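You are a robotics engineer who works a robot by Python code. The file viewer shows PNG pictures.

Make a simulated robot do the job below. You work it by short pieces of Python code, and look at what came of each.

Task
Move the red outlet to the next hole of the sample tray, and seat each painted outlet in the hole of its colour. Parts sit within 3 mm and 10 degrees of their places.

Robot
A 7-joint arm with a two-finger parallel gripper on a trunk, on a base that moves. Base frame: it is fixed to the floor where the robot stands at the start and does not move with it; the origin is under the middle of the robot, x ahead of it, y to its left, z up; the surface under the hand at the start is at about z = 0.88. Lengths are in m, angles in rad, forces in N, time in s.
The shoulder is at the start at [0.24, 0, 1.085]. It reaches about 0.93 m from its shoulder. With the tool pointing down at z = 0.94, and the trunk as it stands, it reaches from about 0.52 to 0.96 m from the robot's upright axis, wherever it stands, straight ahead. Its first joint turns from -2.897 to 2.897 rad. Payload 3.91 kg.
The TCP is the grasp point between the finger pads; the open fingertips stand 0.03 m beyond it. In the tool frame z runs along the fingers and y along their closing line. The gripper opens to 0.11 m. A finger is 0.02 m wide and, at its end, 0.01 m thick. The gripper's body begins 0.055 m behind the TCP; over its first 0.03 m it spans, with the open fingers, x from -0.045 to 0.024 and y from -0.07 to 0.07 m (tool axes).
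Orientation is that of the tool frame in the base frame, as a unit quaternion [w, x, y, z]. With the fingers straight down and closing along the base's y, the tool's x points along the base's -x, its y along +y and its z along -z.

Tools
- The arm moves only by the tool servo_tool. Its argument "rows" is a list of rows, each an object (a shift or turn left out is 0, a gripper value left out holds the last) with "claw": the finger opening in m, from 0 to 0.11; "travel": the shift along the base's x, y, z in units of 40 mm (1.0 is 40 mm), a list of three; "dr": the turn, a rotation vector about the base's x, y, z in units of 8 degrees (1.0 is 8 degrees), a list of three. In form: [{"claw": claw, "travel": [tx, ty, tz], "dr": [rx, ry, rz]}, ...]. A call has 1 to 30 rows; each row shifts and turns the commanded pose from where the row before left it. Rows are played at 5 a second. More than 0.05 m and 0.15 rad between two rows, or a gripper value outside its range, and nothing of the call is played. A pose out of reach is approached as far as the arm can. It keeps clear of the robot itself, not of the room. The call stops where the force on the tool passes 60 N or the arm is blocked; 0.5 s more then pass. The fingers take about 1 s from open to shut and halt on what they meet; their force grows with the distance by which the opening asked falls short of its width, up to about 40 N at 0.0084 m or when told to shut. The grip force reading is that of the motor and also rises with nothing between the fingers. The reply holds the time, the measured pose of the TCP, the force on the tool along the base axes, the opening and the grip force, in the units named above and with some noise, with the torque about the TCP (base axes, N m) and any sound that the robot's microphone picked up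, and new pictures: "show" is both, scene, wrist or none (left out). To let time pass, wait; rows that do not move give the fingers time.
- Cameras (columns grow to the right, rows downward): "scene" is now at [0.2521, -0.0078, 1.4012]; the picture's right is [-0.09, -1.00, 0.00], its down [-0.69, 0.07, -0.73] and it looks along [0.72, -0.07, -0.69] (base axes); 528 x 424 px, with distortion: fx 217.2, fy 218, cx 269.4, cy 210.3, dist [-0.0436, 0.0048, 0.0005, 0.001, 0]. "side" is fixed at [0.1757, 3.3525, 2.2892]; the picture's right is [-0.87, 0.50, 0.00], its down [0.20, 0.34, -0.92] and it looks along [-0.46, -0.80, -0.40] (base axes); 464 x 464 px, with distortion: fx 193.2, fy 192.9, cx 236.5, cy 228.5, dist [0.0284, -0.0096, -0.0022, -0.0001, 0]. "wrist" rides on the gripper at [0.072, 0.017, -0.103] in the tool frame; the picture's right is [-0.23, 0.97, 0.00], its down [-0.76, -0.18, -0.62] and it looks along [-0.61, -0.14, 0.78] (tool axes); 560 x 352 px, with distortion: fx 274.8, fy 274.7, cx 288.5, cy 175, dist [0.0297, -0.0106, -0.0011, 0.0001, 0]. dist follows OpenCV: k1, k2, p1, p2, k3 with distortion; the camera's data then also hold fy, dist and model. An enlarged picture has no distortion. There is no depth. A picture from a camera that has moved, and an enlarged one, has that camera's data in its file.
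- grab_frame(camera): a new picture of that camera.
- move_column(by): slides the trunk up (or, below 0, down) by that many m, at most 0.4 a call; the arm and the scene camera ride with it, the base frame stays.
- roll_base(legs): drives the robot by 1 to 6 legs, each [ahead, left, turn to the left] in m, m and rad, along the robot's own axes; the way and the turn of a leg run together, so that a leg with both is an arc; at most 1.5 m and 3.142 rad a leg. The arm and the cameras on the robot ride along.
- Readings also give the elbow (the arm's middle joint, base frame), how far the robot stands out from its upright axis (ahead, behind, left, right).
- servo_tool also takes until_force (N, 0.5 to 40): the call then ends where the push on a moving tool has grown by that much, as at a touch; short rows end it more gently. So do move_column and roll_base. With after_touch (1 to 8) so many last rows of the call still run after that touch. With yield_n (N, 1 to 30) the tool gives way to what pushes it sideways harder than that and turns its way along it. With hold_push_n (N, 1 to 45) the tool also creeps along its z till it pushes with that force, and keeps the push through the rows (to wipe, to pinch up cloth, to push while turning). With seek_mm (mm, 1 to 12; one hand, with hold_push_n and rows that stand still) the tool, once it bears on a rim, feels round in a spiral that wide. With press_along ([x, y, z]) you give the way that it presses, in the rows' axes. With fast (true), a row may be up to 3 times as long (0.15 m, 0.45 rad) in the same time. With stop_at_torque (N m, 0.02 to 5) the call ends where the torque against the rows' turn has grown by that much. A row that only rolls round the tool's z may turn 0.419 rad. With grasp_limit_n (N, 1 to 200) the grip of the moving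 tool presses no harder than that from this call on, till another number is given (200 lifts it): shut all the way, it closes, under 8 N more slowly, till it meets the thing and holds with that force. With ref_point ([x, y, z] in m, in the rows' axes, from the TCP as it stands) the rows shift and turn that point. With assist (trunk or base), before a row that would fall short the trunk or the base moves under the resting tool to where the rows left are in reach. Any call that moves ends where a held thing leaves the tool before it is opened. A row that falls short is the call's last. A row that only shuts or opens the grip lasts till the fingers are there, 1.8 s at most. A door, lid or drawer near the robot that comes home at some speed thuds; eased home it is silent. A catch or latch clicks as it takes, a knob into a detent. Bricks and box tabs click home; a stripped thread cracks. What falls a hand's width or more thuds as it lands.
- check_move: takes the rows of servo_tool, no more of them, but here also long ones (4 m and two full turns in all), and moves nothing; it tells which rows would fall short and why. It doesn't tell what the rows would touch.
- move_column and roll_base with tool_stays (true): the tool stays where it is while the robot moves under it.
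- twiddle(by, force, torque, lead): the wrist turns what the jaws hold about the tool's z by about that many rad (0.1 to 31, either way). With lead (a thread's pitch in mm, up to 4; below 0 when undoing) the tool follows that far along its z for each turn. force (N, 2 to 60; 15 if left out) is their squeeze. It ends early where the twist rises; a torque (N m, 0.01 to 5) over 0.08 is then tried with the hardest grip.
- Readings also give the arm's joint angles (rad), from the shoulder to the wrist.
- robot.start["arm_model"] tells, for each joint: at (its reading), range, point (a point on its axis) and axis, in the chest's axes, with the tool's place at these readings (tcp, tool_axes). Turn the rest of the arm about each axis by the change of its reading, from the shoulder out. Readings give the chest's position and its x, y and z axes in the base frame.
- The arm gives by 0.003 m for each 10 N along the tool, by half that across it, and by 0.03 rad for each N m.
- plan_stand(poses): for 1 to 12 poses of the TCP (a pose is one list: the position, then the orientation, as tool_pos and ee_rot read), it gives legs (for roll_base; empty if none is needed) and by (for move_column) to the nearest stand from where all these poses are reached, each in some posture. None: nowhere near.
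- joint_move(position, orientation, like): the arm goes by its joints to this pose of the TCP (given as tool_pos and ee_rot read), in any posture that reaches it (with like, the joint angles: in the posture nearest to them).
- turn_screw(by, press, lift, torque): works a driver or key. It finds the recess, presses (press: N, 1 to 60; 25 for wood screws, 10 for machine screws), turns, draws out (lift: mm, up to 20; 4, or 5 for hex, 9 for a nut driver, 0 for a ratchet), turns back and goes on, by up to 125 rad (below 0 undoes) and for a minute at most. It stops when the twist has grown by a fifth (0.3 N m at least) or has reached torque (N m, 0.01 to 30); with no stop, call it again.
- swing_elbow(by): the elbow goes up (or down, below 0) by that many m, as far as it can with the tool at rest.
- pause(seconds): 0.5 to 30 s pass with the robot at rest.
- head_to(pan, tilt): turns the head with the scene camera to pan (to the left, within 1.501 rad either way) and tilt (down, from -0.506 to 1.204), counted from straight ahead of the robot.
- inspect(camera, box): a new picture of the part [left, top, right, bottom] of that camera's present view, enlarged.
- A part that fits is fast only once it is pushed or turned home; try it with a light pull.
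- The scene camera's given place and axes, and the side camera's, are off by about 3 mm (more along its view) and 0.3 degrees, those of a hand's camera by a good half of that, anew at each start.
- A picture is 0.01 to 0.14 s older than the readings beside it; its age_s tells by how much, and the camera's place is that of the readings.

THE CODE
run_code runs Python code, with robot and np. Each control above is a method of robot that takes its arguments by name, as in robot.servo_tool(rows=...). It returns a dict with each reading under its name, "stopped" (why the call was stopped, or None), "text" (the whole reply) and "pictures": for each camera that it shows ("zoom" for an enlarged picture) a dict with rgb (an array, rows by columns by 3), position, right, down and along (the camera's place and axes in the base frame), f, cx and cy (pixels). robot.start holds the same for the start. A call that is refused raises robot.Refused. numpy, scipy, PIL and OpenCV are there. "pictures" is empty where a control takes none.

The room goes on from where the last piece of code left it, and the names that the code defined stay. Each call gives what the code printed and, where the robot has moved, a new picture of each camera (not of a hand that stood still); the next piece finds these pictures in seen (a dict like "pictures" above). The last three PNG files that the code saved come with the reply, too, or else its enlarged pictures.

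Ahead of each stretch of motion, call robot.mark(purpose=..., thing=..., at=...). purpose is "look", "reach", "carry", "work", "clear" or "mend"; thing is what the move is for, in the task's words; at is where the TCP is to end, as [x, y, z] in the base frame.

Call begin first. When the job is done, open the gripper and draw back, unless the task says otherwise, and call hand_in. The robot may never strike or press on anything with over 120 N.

Request:
begin()

```text
The code runs in /workdir/runs/start0.
t: 0.0
tool_pos: [0.5224, -0.1035, 1.2077]
ee_rot: [0.0, 0.0, 1.0, 0.0]
contact_force: [0.7, 0.2, -0.5]
torque: [0.0, -0.03, 0.03]
gripper_width: 0.1099
gripper_force: 0.0
joint angles: [-0.784, 1.95, 0.813, 2.011, 0.84, 2.005, 1.595]
elbow: [0.4886, 0.2115, 1.24]
trunk travel left (down, up): [-0.6, 0.082]
robot x, y, heading: [-0.0013, -0.002, -0.001]
stands out: [0.58, 0.34, 0.34, 0.34]
chest position: [0.1407, -0.0013, 1.0868]
chest axes: [[1.0, 0.0, 0.0], [0.0, 1.0, 0.0], [0.0, 0.0, 1.0]]
head pan, tilt: [-0.094, 0.759]
at 0 s; pictures: scene, wrist, side
```

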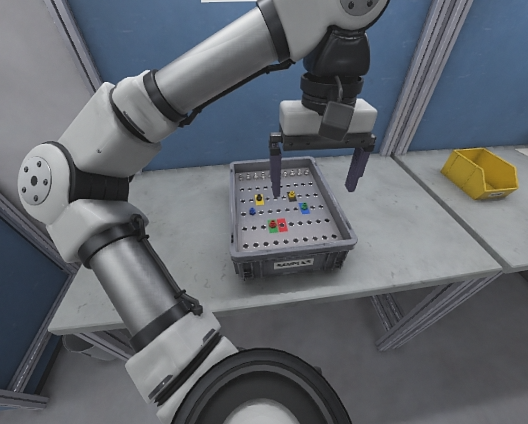

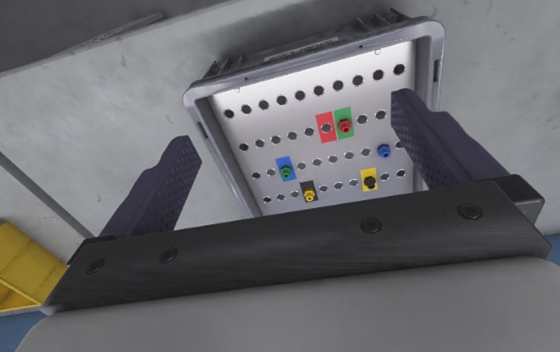

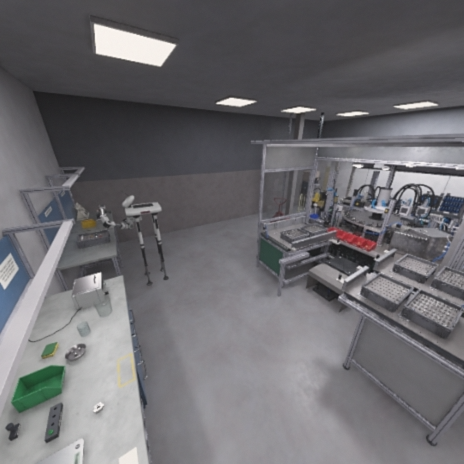

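```python
print(robot.start.keys())
for k,v in robot.start['pictures'].items():
    print(k, {a:(b if a!='rgb' else b.shape) for a,b in v.items()})
print(robot.start['arm_model'])
a=robot.inspect(camera='scene', box=[220,150,370,290])
b=robot.inspect(camera='wrist', box=[240,80,420,220])
c=robot.inspect(camera='scene', box=[240,180,320,245])
for r in (a,b,c):
    print(r['text'])
```

```text
dict_keys(['stopped', 'text', 't', 'tool_pos', 'ee_rot', 'contact_force', 'torque', 'gripper_width', 'gripper_force', 'joint angles', 'elbow', 'trunk travel left (down, up)', 'robot x, y, heading', 'stands out', 'chest position', 'chest axes', 'head pan, tilt', 'pictures', 'arm_model'])
scene {'position': array([ 0.2521, -0.0078,  1.4012]), 'right': array([-0.0944, -0.9955,  0.    ]), 'down': array([-0.6854,  0.065 , -0.7253]), 'along': array([ 0.722 , -0.0684, -0.6885]), 'f': 217.2, 'cx': 269.4, 'cy': 210.3, 'fy': 218.0, 'dist': array([-0.0436,  0.0048,  0.0005,  0.001 ,  0.    ]), 'model': 'radial', 'age_s': 0.017, 'rgb': (424, 528, 3)}
wrist {'position': array([ 0.4509, -0.0868,  1.3132]), 'right': array([2.274e-01, 9.738e-01, 4.000e-04]), 'down': array([ 0.7608, -0.1779,  0.6241]), 'along': array([ 0.6079, -0.1416, -0.7813]), 'f': 274.8, 'cx': 288.5, 'cy': 175.0, 'fy': 274.7, 'dist': array([ 0.0297, -0.0106, -0.0011,  0.0001,  0.    ]), 'model': 'radial', 'age_s': 0.016, 'rgb': (352, 560, 3)}
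side {'position': array([0.1757, 3.3525, 2.2892]), 'right': array([-0.8677,  0.497 ,  0.    ]), 'down': array([ 0.1971,  0.3442, -0.918 ]), 'along': array([-0.4563, -0.7966, -0.3966]), 'f': 193.2, 'cx': 236.5, 'cy': 228.5, 'fy': 192.9, 'dist': array([ 0.0284, -0.0096, -0.0022, -0.0001,  0.    ]), 'model': 'radial', 'age_s': 0.046, 'rgb': (464, 464, 3)}
{'at': [-0.784, 1.94901, 0.8135, 2.00992, 0.83968, 2.00486, 1.59541], 'range': [[-2.86234, 2.86234], [-1.15192, 2.16421], [-2.56563, 2.56563], [0.03491, 2.56563], [-2.86234, 2.86234], [-2.00713, 2.00713], [-3.00197, 3.00197]], 'point': [[0.1, 0.0, 0.1], [0.1, 0.0, 0.0], [0.1711, 0.0709, 0.0399], [0.3487, 0.2118, 0.1555], [0.3772, 0.1178, 0.2253], [0.3826, -0.1042, 0.3283], [0.3826, -0.1042, 0.2583]], 'axis': [[0.0, 0.0, -1.0], [0.7061, -0.7081, 0.0], [0.6581, 0.6562, 0.3693], [0.6751, -0.297, -0.6753], [0.022, -0.9068, 0.4209], [0.9997, 0.0243, 0.0], [0.0, -0.0003, -1.0]], 'slides': [False, False, False, False, False, False, False], 'tcp': [0.3826, -0.1042, 0.1233], 'tool_axes': [[-1.0, 0.0003, 0.0], [0.0003, 1.0, -0.0003], [0.0, -0.0003, -1.0]]}
3.01 times; it has an f, cx and cy of its own
2.51 times; it has an f, cx and cy of its own
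6.54 times; it has an f, cx and cy of its own
at 0 s; pictures: 002_zoom.png, 003_zoom.png, 004_zoom.png
```

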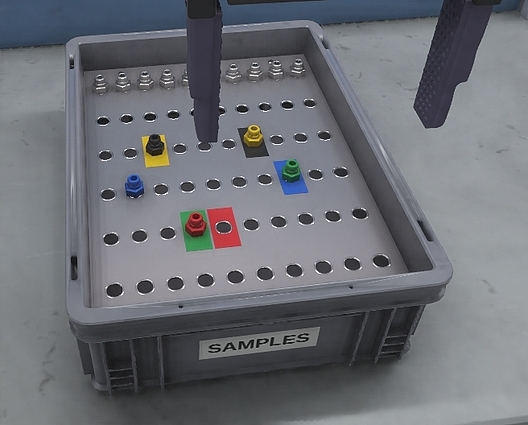

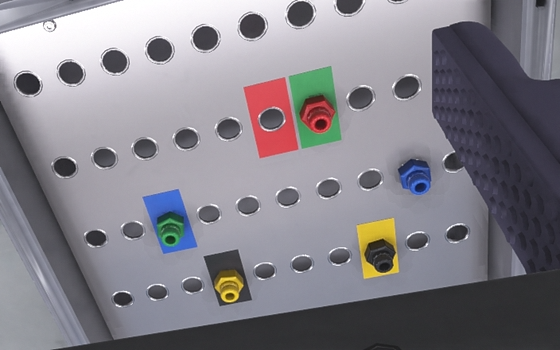

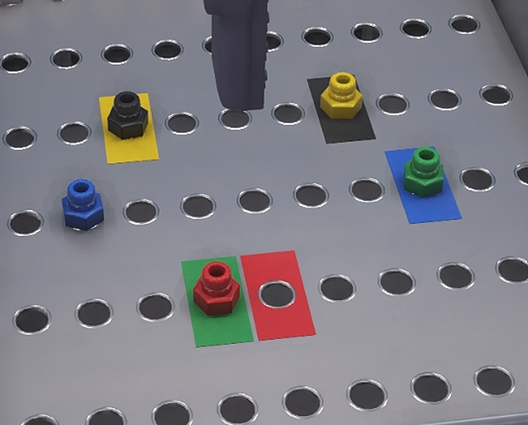

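```python
import cv2
from PIL import Image
def P(r): return r['pictures']['zoom']
S0=P(robot.inspect(camera='scene', box=[232,170,342,258]))
W0=P(robot.inspect(camera='wrist', box=[215,55,415,215]))
for z in (S0,W0):
    print({a:(b if a!='rgb' else b.shape) for a,b in z.items()})
def up(img,k,name):
    Image.fromarray(cv2.resize(img,None,fx=k,fy=k,interpolation=cv2.INTER_CUBIC)).save(name)
up(S0['rgb'],2,'s0.png'); up(W0['rgb'],2,'w0.png')
```

```text
{'position': array([ 0.2521, -0.0078,  1.4012]), 'right': array([-0.0944, -0.9955,  0.    ]), 'down': array([-0.6854,  0.065 , -0.7253]), 'along': array([ 0.722 , -0.0684, -0.6885]), 'f': 1037.5, 'cx': 179.1, 'cy': 194.8, 'age_s': 0.017, 'rgb': (425, 528, 3)}
{'position': array([ 0.4509, -0.0868,  1.3132]), 'right': array([2.274e-01, 9.738e-01, 4.000e-04]), 'down': array([ 0.7608, -0.1779,  0.6241]), 'along': array([ 0.6079, -0.1416, -0.7813]), 'f': 603.9, 'cx': 222.2, 'cy': 262.0, 'age_s': 0.016, 'rgb': (350, 560, 3)}
at 0 s; pictures: s0.png, w0.png
```

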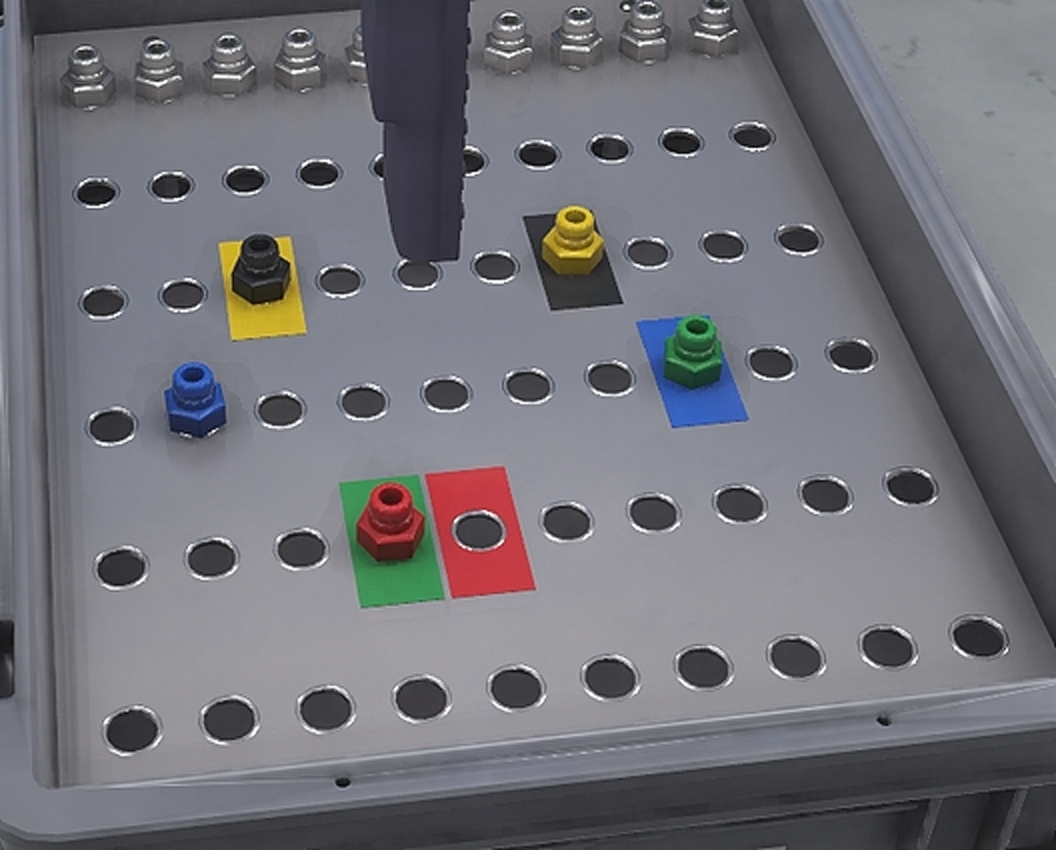

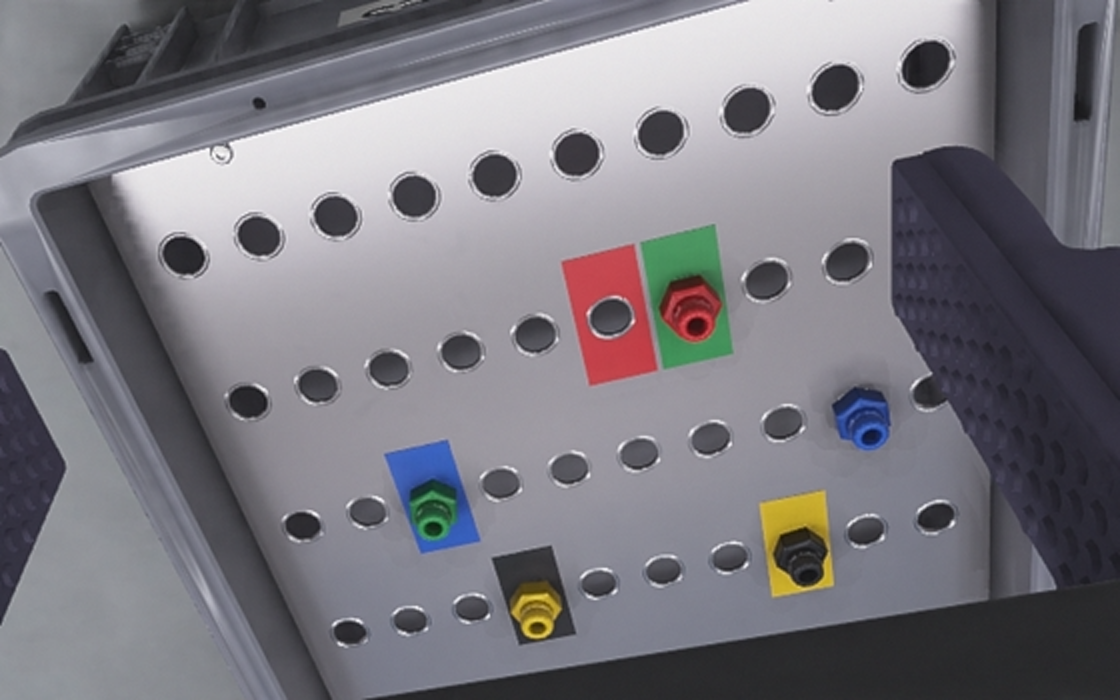

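```python
from scipy.optimize import least_squares
from scipy.spatial.transform import Rotation as Rot
Sp={(0,0):(132,730),(0,1):(230,719),(0,2):(326,709),(0,3):(421,698),(0,4):(516,688),(0,5):(610,677),(0,6):(703,667),(0,7):(796,657),(0,8):(887,647),(0,9):(978,636),
(1,0):(121,567),(1,1):(212,558),(1,2):(301,549),(1,4):(479,531),(1,5):(567,522),(1,6):(654,513),(1,7):(740,504),(1,8):(826,495),(1,9):(911,486),
(2,0):(112,426),(2,2):(281,410),(2,3):(364,402),(2,4):(447,394),(2,5):(529,386),(2,6):(610,378),(2,8):(771,363),(2,9):(851,355),
(3,0):(104,302),(3,1):(183,295),(3,3):(340,281),(3,5):(495,267),(3,7):(647,253),(3,8):(723,246),(3,9):(798,239),
(4,0):(96,192),(4,1):(171,186),(4,2):(245,179),(4,3):(319,173),(4,6):(538,154),(4,7):(610,148),(4,8):(681,142),(4,9):(752,136)}
Wp={(0,9):(184,256),(0,8):(259,236),(0,7):(336,216),(0,6):(414,196),(0,5):(495,175),(0,4):(577,154),(0,3):(661,132),(0,2):(748,110),(0,1):(836,87),(0,0):(927,64),
(1,9):(248,401),(1,8):(318,385),(1,7):(389,368),(1,6):(461,351),(1,5):(535,334),(1,4):(610,316),(1,2):(767,280),(1,1):(847,261),
(2,9):(303,526),(2,8):(367,512),(2,6):(501,483),(2,5):(570,469),(2,4):(639,454),(2,3):(711,438),(2,2):(783,423),
(3,9):(350,632),(3,8):(410,620),(3,7):(471,608),(3,5):(599,583),(3,4):(664,570),(3,3):(730,557),(3,1):(867,530),(3,0):(937,516)}
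def proj(z,X):
    d=np.asarray(X)-z['position']
    x=d@z['right']/(d@z['along']); y=d@z['down']/(d@z['along'])
    if 'dist' in z:
        k1,k2,p1,p2,k3=z['dist']; r2=x*x+y*y; s=1+k1*r2+k2*r2**2+k3*r2**3
        x,y=x*s+2*p1*x*y+p2*(r2+2*x*x), y*s+p1*(r2+2*y*y)+2*p2*x*y
    return np.stack([z['f']*x+z['cx'], z.get('fy',z['f'])*y+z['cy']],-1)
def ray(z,uv):
    u,v=uv
    x=(u-z['cx'])/z['f']; y=(v-z['cy'])/z.get('fy',z['f'])
    if 'dist' in z:
        p=cv2.undistortPoints(np.array([[[x,y]]],float),np.eye(3),np.array(z['dist']))[0,0]; x,y=p
    d=z['along']+x*z['right']+y*z['down']; return d/np.linalg.norm(d)
def onz(z,uv,h):
    d=ray(z,uv); return z['position']+d*(h-z['position'][2])/d[2]
def tri(obs):
    A=np.zeros((3,3));b=np.zeros(3)
    for z,uv in obs:
        d=ray(z,uv);M=np.eye(3)-np.outer(d,d);A+=M;b+=M@z['position']
    X=np.linalg.solve(A,b)
    return X,[np.linalg.norm((np.eye(3)-np.outer(ray(z,uv),ray(z,uv)))@(X-z['position'])) for z,uv in obs]
h2=lambda p:(np.array(p,float)+0.5)/2-0.5
for k in Sp:
    if k in Wp:
        X,e=tri([(S0,h2(Sp[k])),(W0,h2(Wp[k]))]); print(k,X.round(4),np.round(e,4))
def grid(p,r,c):
    x0,y0,z0,th,pr,pc=p[:6]
    return np.array([x0+r*pr*np.cos(th)+c*pc*np.sin(th), y0+r*pr*np.sin(th)-c*pc*np.cos(th), z0])
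def res(p):
    o=[]
    for k,v in Sp.items(): o+=list(proj(S0,grid(p,*k))-h2(v))
    for k,v in Wp.items(): o+=list(proj(W0,grid(p,*k))-h2(v))
    return np.array(o)
f=least_squares(res,[0.6,0,0.95,0,0.05,0.025]);print(f.x,np.std(f.fun))
G0=f.x
```

```text
(0, 0) [0.5913 0.021  0.9609] [0.0012 0.0012]
(0, 1) [ 0.5917 -0.0048  0.9619] [0.0013 0.0013]
(0, 2) [ 0.5926 -0.0302  0.9619] [0.0014 0.0014]
(0, 3) [ 0.5933 -0.0556  0.9624] [0.0012 0.0012]
(0, 4) [ 0.5941 -0.081   0.9626] [0.0014 0.0014]
(0, 5) [ 0.5944 -0.1063  0.9638] [0.0016 0.0016]
(0, 6) [ 0.5955 -0.1317  0.9636] [0.0016 0.0016]
(0, 7) [ 0.5961 -0.1569  0.9641] [0.0019 0.0019]
(0, 8) [ 0.5972 -0.1822  0.9638] [0.002 0.002]
(0, 9) [ 0.5982 -0.2075  0.9641] [0.0022 0.0022]
(1, 1) [ 0.6481 -0.0029  0.9626] [0.0009 0.0009]
(1, 2) [ 0.6487 -0.0281  0.9631] [0.001 0.001]
(1, 4) [ 0.6492 -0.079   0.9648] [0.001 0.001]
(1, 5) [ 0.6496 -0.1041  0.9656] [0.0013 0.0013]
(1, 6) [ 0.6498 -0.1291  0.9666] [0.0015 0.0015]
(1, 7) [ 0.6503 -0.1539  0.9673] [0.0017 0.0017]
(1, 8) [ 0.6512 -0.1791  0.9674] [0.0019 0.0019]
(1, 9) [ 0.6517 -0.204   0.9679] [0.002 0.002]
(2, 2) [ 0.7043 -0.0264  0.9645] [0.0008 0.0008]
(2, 3) [ 0.7037 -0.0515  0.9662] [0.0009 0.0009]
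(2, 4) [ 0.7046 -0.0768  0.9664] [0.001 0.001]
(2, 5) [ 0.7043 -0.1016  0.9679] [0.0012 0.0012]
(2, 6) [ 0.7039 -0.1264  0.9693] [0.0011 0.0011]
(2, 8) [ 0.7059 -0.1765  0.9691] [0.0014 0.0014]
(2, 9) [ 0.7063 -0.2011  0.9699] [0.0017 0.0017]
(3, 0) [0.7582 0.0263 0.9653] [0.0005 0.0005]
(3, 1) [0.7586 0.0011 0.9659] [0.0005 0.0005]
(3, 3) [ 0.7591 -0.0494  0.9672] [0.0005 0.0005]
(3, 5) [ 0.758  -0.0992  0.9701] [0.0007 0.0007]
(3, 7) [ 0.7584 -0.1488  0.9716] [0.0007 0.0007]
(3, 8) [ 0.7568 -0.1728  0.974 ] [0.001 0.001]
(3, 9) [ 0.7564 -0.1968  0.9754] [0.0013 0.0013]
[0.58899246 0.02010911 0.96477548 0.03675231 0.05669239 0.02532889] 1.1932101898337875
at 0 s; pictures: none, as the robot has not moved
```

```python
parts={'red':(1,3),'green':(2,7),'blue':(2,1),'black':(3,2),'yellow':(3,6)}
def zoom_at(cam,base,X,w):
    u,v=proj(base,X); h=w*base['rgb'].shape[0]/base['rgb'].shape[1]
    return P(robot.inspect(camera=cam,box=[int(u-w/2),int(v-h/2),int(u+w/2),int(v+h/2)]))
ZS={};ZW={}
def crop(z,X,half=50,k=4):
    u,v=proj(z,X); u=int(round(u));v=int(round(v))
    im=cv2.copyMakeBorder(z['rgb'],half,half,half,half,cv2.BORDER_CONSTANT)[v:v+2*half,u:u+2*half]
    return cv2.resize(im,None,fx=k,fy=k,interpolation=cv2.INTER_CUBIC),(u-half,v-half)
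rows=[[],[]];OFF={}
for n,k in parts.items():
    X=grid(G0,*k)+[0,0,0.008]
    ZS[n]=zoom_at('scene',robot.start['pictures']['scene'],X,84)
    ZW[n]=zoom_at('wrist',robot.start['pictures']['wrist'],X,90)
    a,o1=crop(ZS[n],X,45,4);b,o2=crop(ZW[n],X,45,4)
    rows[0].append(a);rows[1].append(b);OFF[n]=(o1,o2)
    print(n,ZS[n]['f'],ZW[n]['f'],o1,o2)
Image.fromarray(np.vstack([np.hstack(r) for r in rows])).save('parts.png')
```

```text
red 1362.0 1690.4 (222, 169) (236, 131)
green 1355.0 1685.6 (218, 170) (240, 134)
blue 1360.6 1690.4 (221, 171) (241, 132)
black 1355.0 1717.1 (220, 171) (240, 133)
yellow 1355.0 1711.9 (222, 172) (238, 134)
at 0 s; pictures: parts.png
```

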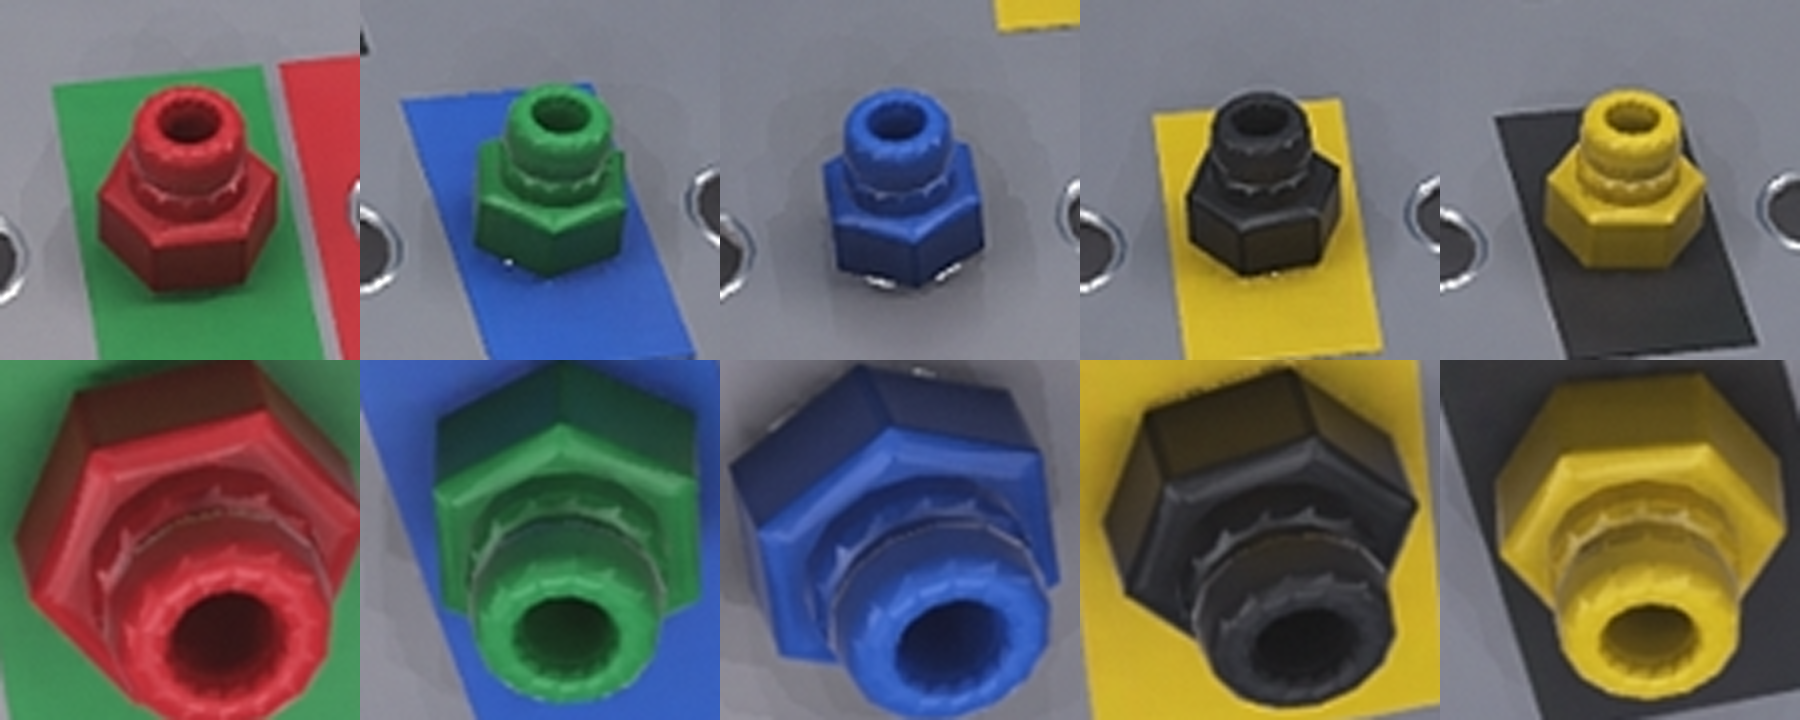

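```python
r=robot.grab_frame(camera='wrist'); print(r.keys(), r['text'])
for i in range(4):
    r=robot.grab_frame(camera='wrist'); z=r['pictures']['wrist']; print(z['position'],z['right'],z['along'])
def Rq(q): return Rot.from_quat([q[1],q[2],q[3],q[0]])
R0=Rq([0,0,1,0])
def Ryaw(deg): return Rot.from_euler('z',deg,degrees=True)*R0
def qof(R): q=R.as_quat(); return [q[3],q[0],q[1],q[2]]
p0=np.array(robot.start['tool_pos'])
T=grid(G0,1,3)+[0,0,0.09]
rows=[{'travel':list((T-p0)/0.04),'dr':[0,0,92/8]},{'travel':[0,0,-0.06/0.04]}]
print(robot.check_move(rows=rows)['text'])
for k,y in [((2,7),62),((2,7),122),((2,1),62),((2,1),122),((3,2),90),((3,6),90)]:
    T2=grid(G0,*k)+[0,0,0.03]
    print(k,y,robot.check_move(rows=[rows[0],{'travel':list((T2-T)/0.04),'dr':[0,0,(y-92)/8]}])['text'])
F0=P(robot.inspect(camera='scene', box=[255,130,375,215])); up(F0['rgb'],2,'f0.png')
```

```text
dict_keys(['stopped', 'text', 'taken', 'pictures']) taken
[ 0.4509 -0.0868  1.3132] [2.274e-01 9.738e-01 4.000e-04] [ 0.6079 -0.1416 -0.7813]
[ 0.4509 -0.0868  1.3132] [2.274e-01 9.738e-01 4.000e-04] [ 0.6079 -0.1416 -0.7813]
[ 0.4509 -0.0868  1.3132] [2.274e-01 9.738e-01 4.000e-04] [ 0.6079 -0.1416 -0.7813]
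[ 0.4509 -0.0868  1.3132] [2.274e-01 9.738e-01 4.000e-04] [ 0.6079 -0.1416 -0.7813]
every row is in reach
(2, 7) 62 every row is in reach
(2, 7) 122 every row is in reach
(2, 1) 62 every row is in reach
(2, 1) 122 every row is in reach
(3, 2) 90 every row is in reach
(3, 6) 90 every row is in reach
at 0 s; pictures: scene, wrist, side, f0.png
```

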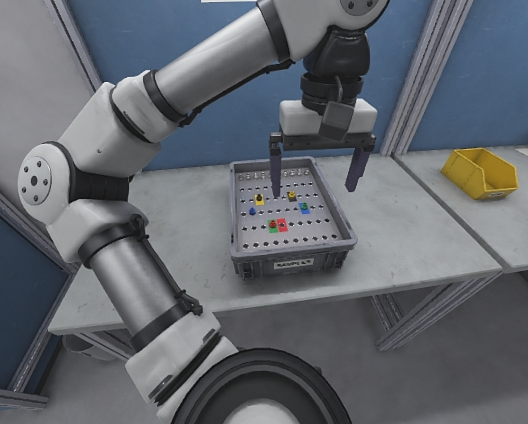

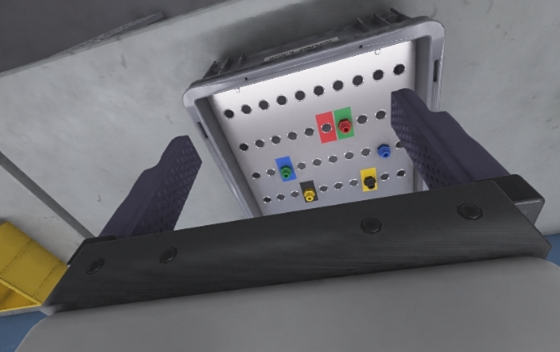

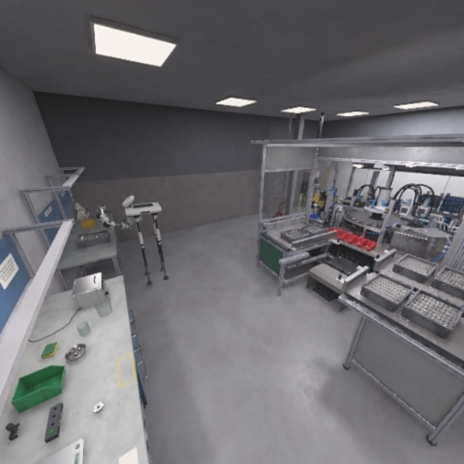

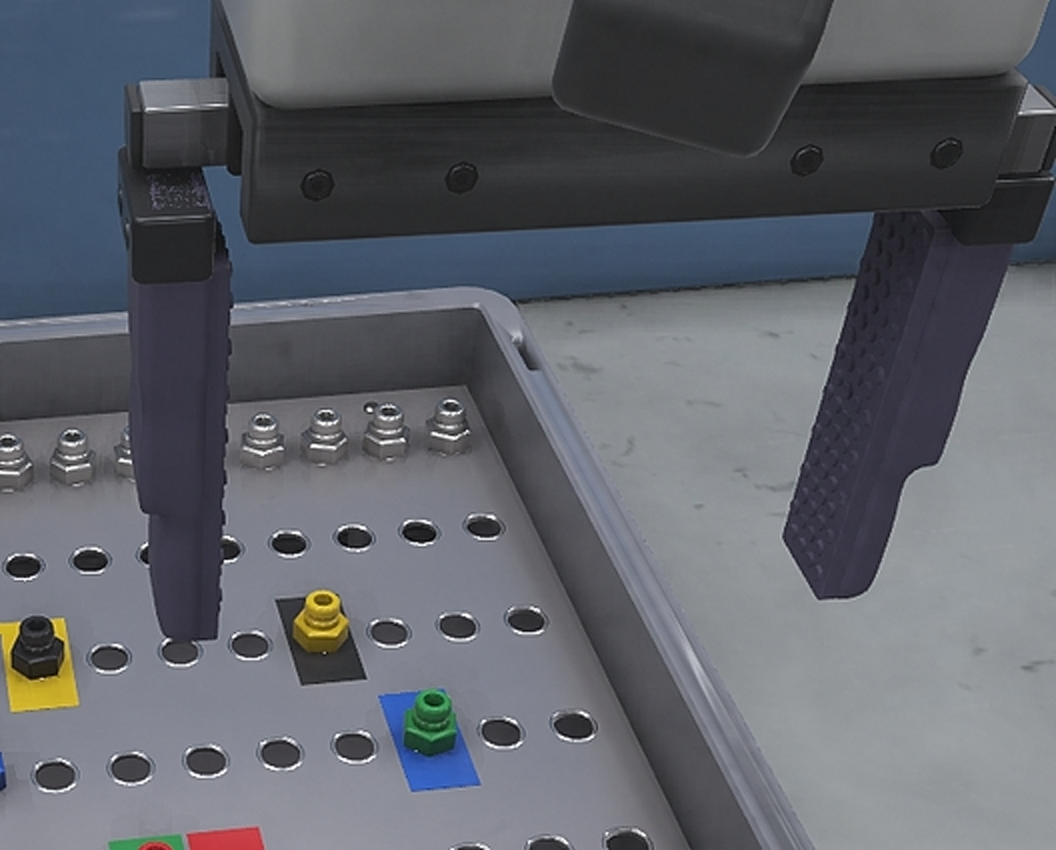

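```python
cor={'red':[(33,595),(97,455),(262,415)],'green':[(437,495),(563,425),(695,487)],'blue':[(760,535),(882,430),(1040,455)],'black':[(1125,595),(1168,487),(1315,440),(1415,507)],'yellow':[(1502,548),(1560,455),(1710,447),(1783,535)]}
for i,(n,cs) in enumerate(cor.items()):
    pts=[onz(ZW[n],((np.array(c)-[360*i,360]+0.5)/4-0.5+OFF[n][1]),0.9735) for c in cs]
    print(n,[(round(np.linalg.norm(b-a)*1000,1), round((np.degrees(np.arctan2(*(b-a)[[1,0]]))-90+30)%60-30,1)) for a,b in zip(pts,pts[1:])])
state={'p':np.array(robot.start['tool_pos']),'R':Rq(robot.start['ee_rot']),'claw':0.11}
def rep(r):
    R=Rq(r['ee_rot']); e=(R*R0.inv()).as_euler('ZYX',degrees=True)
    print('t',r['t'],'pos',r['tool_pos'],'yaw,pitch,roll',e.round(2),'F',r['contact_force'],'T',r['torque'],'w',r['gripper_width'],'gf',r['gripper_force'],'stopped',r['stopped'])
    global last; last=r
def mkrows(ps,Rs,claws,p=None,R=None):
    p=state['p'] if p is None else p; R=state['R'] if R is None else R
    rows=[]
    for q,Q,c in zip(ps,Rs,claws):
        d={'travel':[float(v) for v in (q-p)/0.04],'dr':[float(v) for v in np.degrees((Q*R.inv()).as_rotvec())/8]}
        if c is not None: d['claw']=float(c)
        rows.append(d); p,R=q,Q
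    return rows
def ss(t): t=np.clip(t,0,1); return t*t*(3-2*t)
def interpR(A,B,s): return Rot.from_rotvec((B*A.inv()).as_rotvec()*s)*A
T=grid(G0,1,3)+[0,0,0.085]
n=17; ts=np.arange(1,n+1)/n
pa=state['p']; Rt=Ryaw(90)
ps=[np.r_[pa[:2]+(T-pa)[:2]*ss(t/0.9), pa[2]+(T-pa)[2]*ss(t)] for t in ts]
Rs=[interpR(state['R'],Rt,ss(t)) for t in ts]
cl=[0.11+(0.034-0.11)*ss(t/0.7) for t in ts]
robot.mark(purpose='reach',thing='red outlet',at=list(grid(G0,1,3)+[0,0,0.032]))
r=robot.servo_tool(rows=mkrows(ps,Rs,cl),show='wrist'); rep(r); print(r['text'], T)
state.update(p=T,R=Rt)
```

```text
red [(np.float64(9.2), np.float64(0.5)), (np.float64(9.2), np.float64(2.4))]
green [(np.float64(9.8), np.float64(21.6)), (np.float64(9.7), np.float64(16.3))]
blue [(np.float64(9.4), np.float64(-20.7)), (np.float64(9.9), np.float64(-23.3))]
black [(np.float64(9.2), np.float64(9.4)), (np.float64(9.6), np.float64(11.0)), (np.float64(9.4), np.float64(10.2))]
yellow [(np.float64(9.1), np.float64(-6.2)), (np.float64(10.0), np.float64(-9.1)), (np.float64(9.6), np.float64(-9.3))]
t 4.0 pos [0.6479, -0.0531, 1.0514] yaw,pitch,roll [89.84 -0.16  0.16] F [-0.3, 0.4, 0.0] T [-0.03, 0.04, 0.01] w 0.0342 gf 0.0 stopped None
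t: 4.0
tool_pos: [0.6479, -0.0531, 1.0514]
ee_rot: [0.0, -0.706, 0.708, 0.002]
contact_force: [-0.3, 0.4, 0.0]
torque: [-0.03, 0.04, 0.01]
gripper_width: 0.0342
gripper_force: 0.0
joint angles: [-0.948, 1.911, 1.309, 2.004, 1.152, 1.655, 0.457]
elbow: [0.4632, 0.2535, 1.2097]
joints allow a turn about the tool's z of: [2.618, -3.491]
trunk travel left (down, up): [-0.6, 0.082]
robot x, y, heading: [-0.0013, -0.002, -0.001]
stands out: [0.705, 0.34, 0.34, 0.34]
chest position: [0.1391, 0.0005, 1.0844]
chest axes: [[1.0, 0.0, 0.0], [0.0, 1.0, 0.0], [0.0, 0.0, 1.0]]
head pan, tilt: [-0.094, 0.759] [ 0.64843862 -0.05374314  1.04977548]
at 4 s; pictures: scene, wrist, side
```

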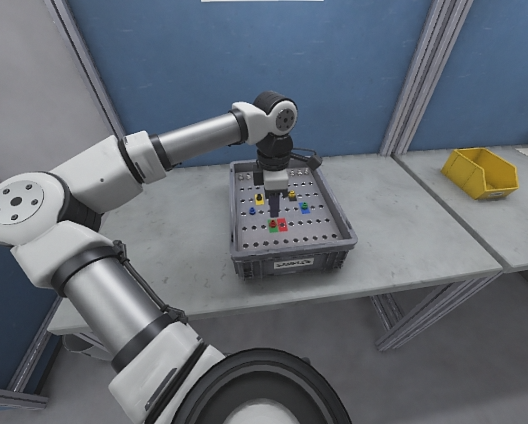

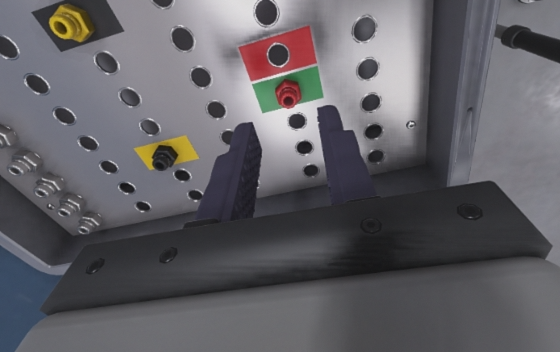

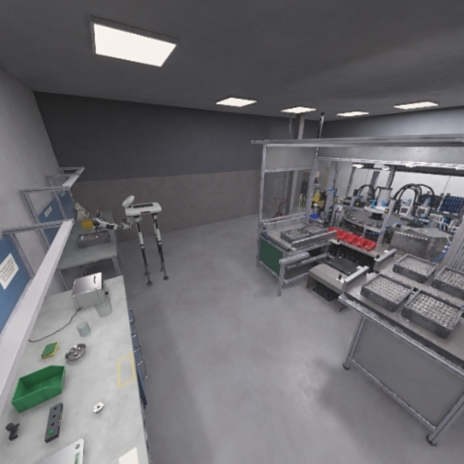

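```python
W1=P(robot.inspect(camera='wrist',box=[100,0,420,200]))
W1z=P(robot.inspect(camera='wrist',box=[215,30,365,160]))
S1=P(robot.inspect(camera='scene',box=[235,180,320,248]))
print({a:(b if a!='rgb' else b.shape) for a,b in W1.items()})
def overlay(z,G,name,k=2,extra=[]):
    im=cv2.resize(z['rgb'],None,fx=k,fy=k,interpolation=cv2.INTER_CUBIC).copy()
    for r_ in range(6):
        for c_ in range(10):
            u,v=(proj(z,grid(G,r_,c_))+0.5)*k-0.5
            if abs(u)<5000 and abs(v)<5000: cv2.drawMarker(im,(int(round(u)),int(round(v))),(255,0,255),cv2.MARKER_CROSS,8,1)
    for X in extra:
        u,v=(proj(z,X)+0.5)*k-0.5; cv2.drawMarker(im,(int(round(u)),int(round(v))),(0,255,255),cv2.MARKER_CROSS,10,1)
    Image.fromarray(im).save(name)
tp=np.array(last['tool_pos']);Rm=Rq(last['ee_rot'])
ex=[tp+Rm.apply([sx*0.01,sy*0.0171,0.03]) for sx in(-1,1) for sy in (-1,1)]
overlay(W1,G0,'w1.png',2,ex); overlay(W1z,G0,'w1z.png',2,ex); overlay(S1,G0,'s1.png',2,ex)
print(Rm.inv().apply(W1['position']-tp))
```

```text
{'position': array([ 0.633 , -0.1275,  1.1535]), 'right': array([-0.9726,  0.2326,  0.0018]), 'down': array([0.1828, 0.7597, 0.6241]), 'along': array([ 0.1438,  0.6072, -0.7814]), 'f': 485.2, 'cx': 329.1, 'cy': 305.5, 'age_s': 0.018, 'rgb': (350, 560, 3)}
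[ 0.0741532   0.01497895 -0.10226786]
at 4 s; pictures: w1.png, w1z.png, s1.png
```

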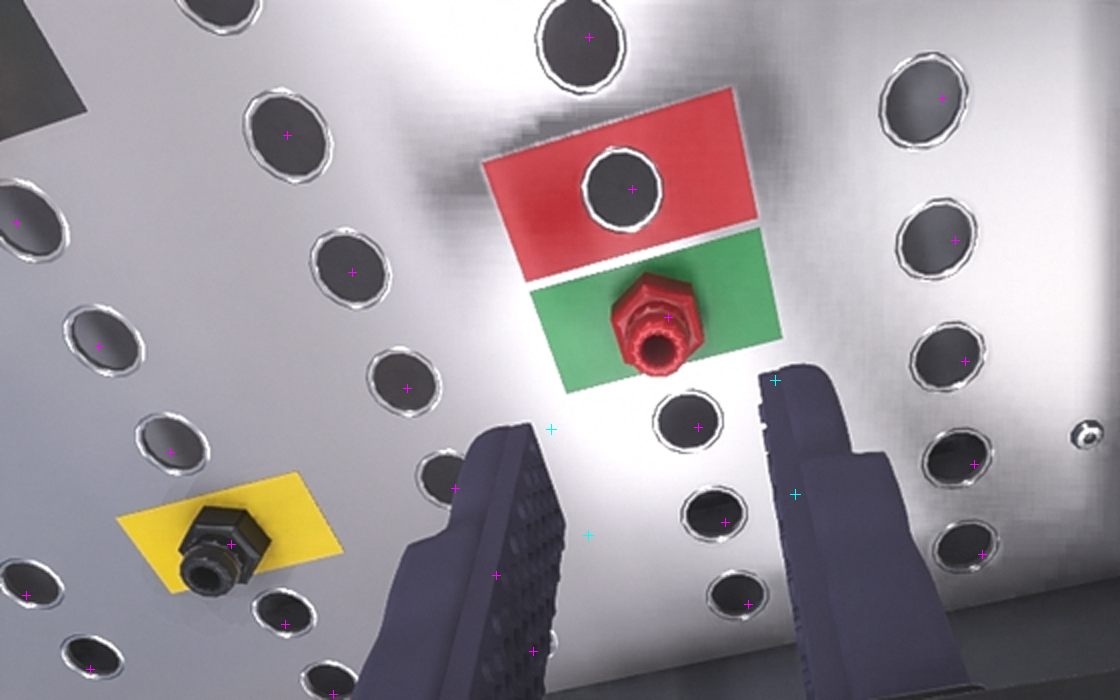

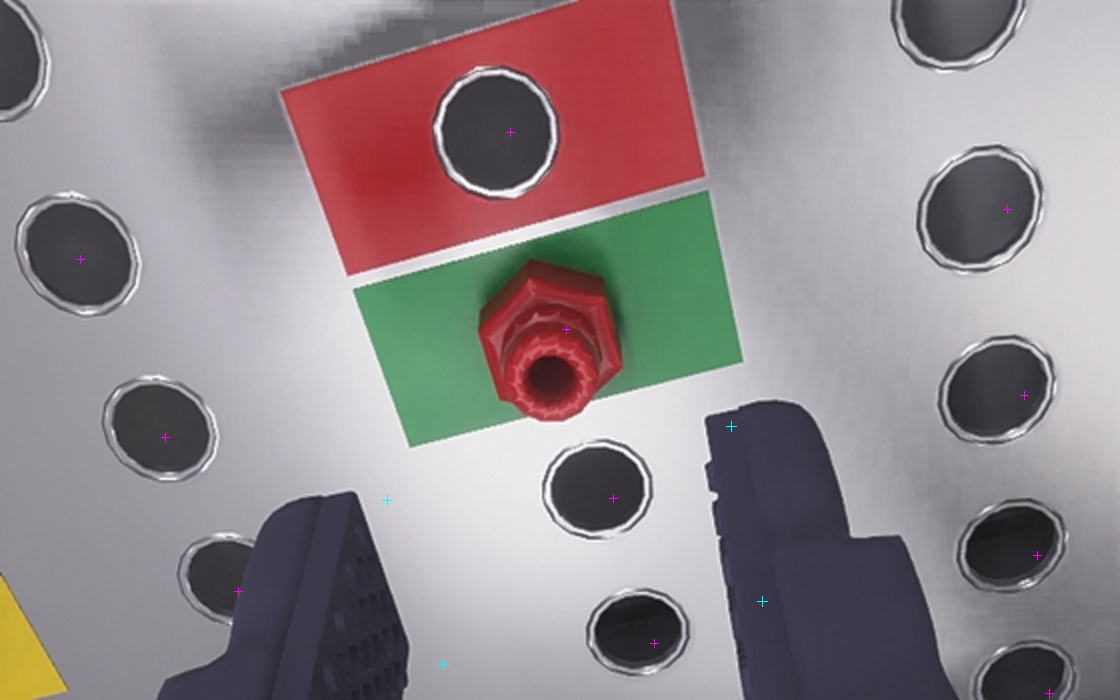

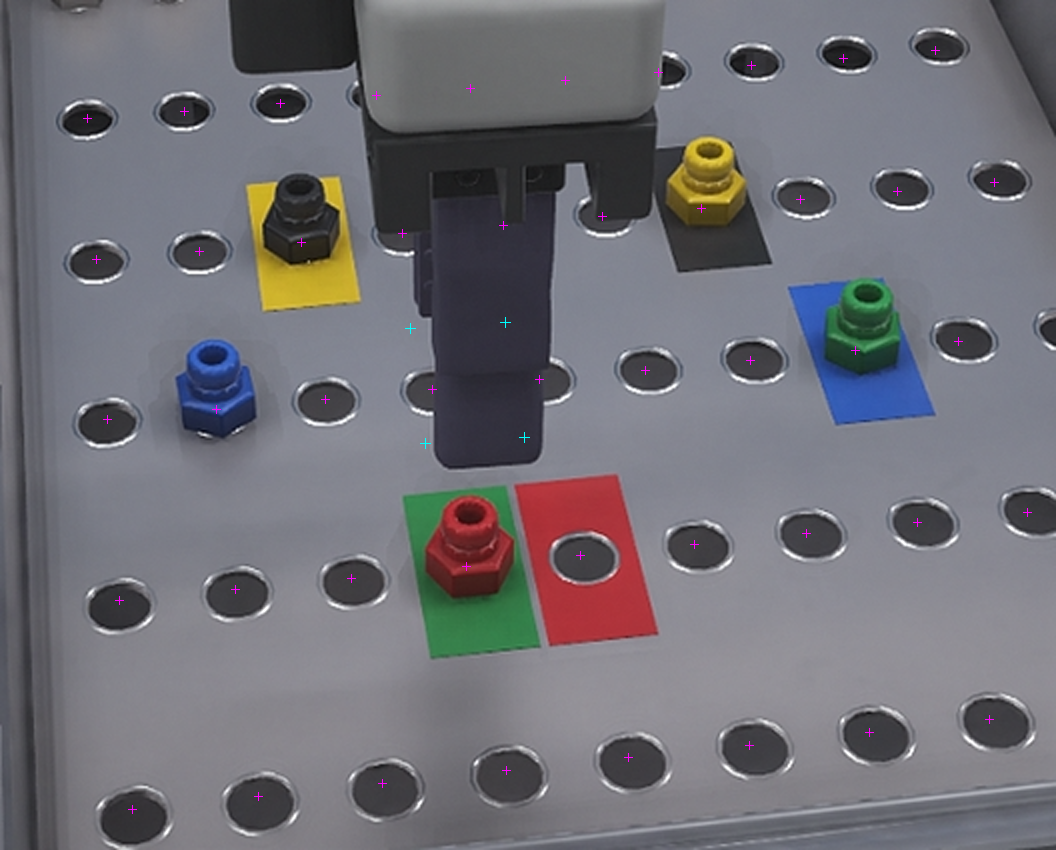

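```python
from scipy import ndimage as ndi
print(r['pictures']['wrist']['position'], seen['wrist']['position'], W1['position'],W1z['position'])
def rectify(z,X,half=0.012,res=0.0001):
    n=int(round(half/res)); g=np.arange(-n,n+1)*res
    xx,yy=np.meshgrid(g,g,indexing='ij')
    Pts=np.stack([X[0]+xx,X[1]+yy,np.full_like(xx,X[2])],-1)
    uv=proj(z,Pts).astype(np.float32)
    H,W=z['rgb'].shape[:2]
    ok=(uv[...,0]>=0)&(uv[...,0]<=W-1)&(uv[...,1]>=0)&(uv[...,1]<=H-1)
    return cv2.remap(z['rgb'],uv[...,0],uv[...,1],cv2.INTER_CUBIC),ok,n
def find_hole(z,X,search=0.004):
    res=0.0001
    if (X-z['position'])@z['along']<0.03: return None
    im,ok,n=rectify(z,X,0.009+search,res)
    m=int(0.0075/res)
    if not ok[n-m:n+m,n-m:n+m].all(): return None
    g=ndi.gaussian_filter(im.astype(float).mean(2),1.5)
    ang=np.linspace(0,2*np.pi,56,endpoint=False);ca,sa=np.cos(ang),np.sin(ang)
    gx,gy=np.gradient(ndi.gaussian_filter(g,2))
    s=int(search/res); cs=np.arange(-s,s+1,3); best=(-1e9,)
    for rr in (56,60,64,68):
        I=(n+cs[:,None,None]+np.round(rr*ca).astype(int)[None,None,:]); J=(n+cs[None,:,None]+np.round(rr*sa).astype(int)[None,None,:])
        sc=np.clip(gx[I,J]*ca+gy[I,J]*sa,-6,6).mean(2)
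        i,j=np.unravel_index(sc.argmax(),sc.shape)
        if sc[i,j]>best[0]: best=(sc[i,j],n+cs[i],n+cs[j],rr)
    _,ci,cj,rr=best
    for it in range(2):
        rs=np.arange(rr-8,rr+8,0.25)
        prof=ndi.map_coordinates(g,[ci+ca[:,None]*rs,cj+sa[:,None]*rs],order=1)
        d=ndi.gaussian_filter1d(prof,4,axis=1,order=1); k=d.argmax(1); st=d.max(1)*4
        pts=np.c_[ci+ca*rs[k],cj+sa*rs[k]]
        f=least_squares(lambda p:np.hypot(pts[:,0]-p[0],pts[:,1]-p[1])-p[2],[ci,cj,rr],loss='cauchy',f_scale=1.5)
        ci,cj,rr=f.x
    good=((np.abs(f.fun)<2.5)&(st>2.5)).mean()
    inside=ndi.map_coordinates(g,[ci+ca*rr*0.6,cj+sa*rr*0.6],order=1); ring=ndi.map_coordinates(g,[ci+ca*(rr+5),cj+sa*(rr+5)],order=1)
    Y=X+[(ci-n)*res,(cj-n)*res,0]
    return dict(X=Y,uv=proj(z,Y),r=rr*res,good=good,con=np.median(ring-inside))
occ=set(parts.values())
def holes(z,G,search=0.004,gmin=0.85,verbose=False):
    o={}
    for r_ in range(5):
        for c_ in range(10):
            if (r_,c_) in occ: continue
            h=find_hole(z,grid(G,r_,c_),search)
            if h and verbose: print((r_,c_),((h['X']-grid(G,r_,c_))*1000).round(2),round(h['r']*1000,2),round(h['good'],2),round(h['con']))
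            if h and h['good']>=gmin and h['con']>35: o[(r_,c_)]=h
    return o
HW1=holes(W1,G0,verbose=True)
W1f=seen['wrist']
HW1f=holes(W1f,G0,0.005); HW0=holes(W0,G0); HS0=holes(S0,G0); HS1=holes(S1,G0)
print(len(HW1),len(HW1f),len(HW0),len(HS0),len(HS1))
```

```text
[ 0.633  -0.1275  1.1535] [ 0.633  -0.1275  1.1535] [ 0.633  -0.1275  1.1535] [ 0.633  -0.1275  1.1535]
(0, 0) [ 3.77 -3.19  0.  ] 6.43 0.86 81
(0, 1) [ 3.66 -2.35  0.  ] 6.48 0.93 108
(0, 2) [ 3.54 -1.56  0.  ] 6.52 1.0 122
(0, 3) [ 3.44 -0.8   0.  ] 6.55 1.0 119
(0, 4) [ 3.33 -0.03  0.  ] 6.58 1.0 96
(1, 0) [ 2.16 -3.53  0.  ] 6.41 0.93 106
(1, 1) [ 2.09 -2.67  0.  ] 6.46 1.0 161
(1, 2) [ 1.98 -1.85  0.  ] 6.45 1.0 175
(1, 4) [ 1.76 -0.28  0.  ] 6.52 1.0 160
(2, 0) [ 0.14 -3.36  0.  ] 6.73 0.14 6
(2, 2) [ 0.22 -2.21  0.  ] 6.47 0.59 101
(2, 3) [ 0.2  -1.38  0.  ] 6.45 1.0 113
(2, 4) [ 0.11 -0.54  0.  ] 6.48 1.0 114
(2, 5) [-0.03  0.3   0.  ] 6.49 0.98 111
(3, 1) [-1.44 -3.39  0.  ] 6.49 0.77 128
(3, 3) [-1.67 -1.74  0.  ] 6.52 0.73 77
(3, 4) [-1.74 -0.85  0.  ] 6.47 0.8 81
(4, 1) [-3.22 -3.64  0.  ] 6.42 0.79 121
12 14 24 17 13
at 4 s; pictures: none, as the robot has not moved
```

```python
def Rcam(z):
    M=np.c_[z['right'],z['down'],z['along']]; U,_,Vt=np.linalg.svd(M); return U@Vt
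def adj(z,e):
    M=Rcam(z); M2=M@Rot.from_rotvec(e[3:6]).as_matrix(); o=dict(z)
    o['position']=z['position']+M@e[:3]; o['right'],o['down'],o['along']=M2.T; return o
OBS=[('w',W0,HW0),('w',W1,HW1),('w',W1f,HW1f),('s',S0,HS0),('s',S1,HS1)]
def bundle(OBS,x0=None,sig=0.0001):
    def res(p):
        o=[]
        for kind,z,H in OBS:
            zz=adj(z,p[6:12] if kind=='w' else p[12:18])
            for k,h in H.items():
                X=grid(p,*k); o+=list((proj(zz,X)-h['uv'])*((X-zz['position'])@zz['along'])/z['f']/sig)
        o+=list(p[6:9]/0.0017)+list(p[9:12]/0.003)+list(p[12:15]/0.003)+list(p[15:18]/0.0052)
        return np.array(o)
    f=least_squares(res,np.r_[G0,np.zeros(12)] if x0 is None else x0,loss='soft_l1',f_scale=2,x_scale=0.001)
    sd=np.sqrt(np.diag(np.linalg.inv(f.jac.T@f.jac)))
    print('grid',f.x[:6].round(5),'sd',sd[:6].round(5)); print('wrist',(f.x[6:12]*1000).round(2),(sd[6:12]*1000).round(2)); print('scene',(f.x[12:]*1000).round(2),(sd[12:]*1000).round(2),'rms',np.std(f.fun[:-12]))
    return f.x
B=bundle(OBS)
# finger tip corners in the wrist picture, in tool axes
RCT=np.array([[-0.2274,0.9738,-0.0004],[-0.7608,-0.1779,-0.6241],[-0.6079,-0.1416,0.7813]]).T
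U,_,Vt=np.linalg.svd(RCT);RCT=U@Vt
PCT=np.array([0.072,0.017,-0.103])
def toolpose(z):
    R=Rcam(z)@RCT.T; return z['position']-R@PCT,Rot.from_matrix(R)
tp,Rm=toolpose(W1); print(tp,(Rm*R0.inv()).as_euler('ZYX',degrees=True))
zz=adj(W1z,B[6:12])
for uv in [(355,492),(409,648),(706,417)]:
    d=Rm.inv().apply(ray(zz,h2(uv))); c=Rm.inv().apply(zz['position']-tp)
    print(uv,(c+d*(0.03-c[2])/d[2]).round(4))
print(grid(B,1,3),grid(B,1,4))
```

```text
grid [0.59199 0.02157 0.95646 0.03522 0.05775 0.02574] sd [1.30e-04 1.20e-04 1.70e-03 2.68e-03 7.00e-05 3.00e-05]
wrist [-1.29 -1.07 -1.97 -0.99 -1.32 -2.34] [0.32 1.09 1.34 0.67 1.72 2.11]
scene [ 0.18  0.83  2.41 -1.95 -1.93  5.94] [0.89 1.27 1.23 0.65 1.98 1.87] rms 0.6016423752363843
[ 0.65024496 -0.05557123  1.05049096] [ 8.96935551e+01 -1.11110797e-02  7.78681692e-02]
(355, 492) [ 0.0103 -0.0191  0.03  ]
(409, 648) [-0.0087 -0.0191  0.03  ]
(706, 417) [0.0103 0.0162 0.03  ]
[ 0.65242525 -0.05358063  0.95646016] [ 0.65333185 -0.07930944  0.95646016]
at 4 s; pictures: none, as the robot has not moved
```

```python
Ws=robot.start['pictures']['wrist']
def patch(z,uv,half,k):
    u,v=int(round(uv[0])),int(round(uv[1]))
    im=cv2.copyMakeBorder(z['rgb'],half,half,half,half,cv2.BORDER_CONSTANT)[v:v+2*half,u:u+2*half]
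    im=(255*(im/255.)**0.6).astype(np.uint8)
    print('origin',(u-half,v-half),'k',k)
    return cv2.resize(im,None,fx=k,fy=k,interpolation=cv2.INTER_CUBIC)
a=patch(Ws,(190,150),25,10); b=patch(W0,(455,115),50,5); c=patch(W0,(20,215),50,5)
W1y=P(robot.inspect(camera='wrist',box=[225,95,345,165]))
d=patch(W1y,(130,190),125,2); e=patch(W1y,(470,110),125,2); f_=patch(F0,(415,280),50,5)
Image.fromarray(np.vstack([np.hstack([a,b,c]),np.hstack([d,e,f_])])).save('fing.png')
```

```text
origin (165, 125) k 10
origin (405, 65) k 5
origin (-30, 165) k 5
origin (5, 65) k 2
origin (345, -15) k 2
origin (365, 230) k 5
at 4 s; pictures: fing.png
```

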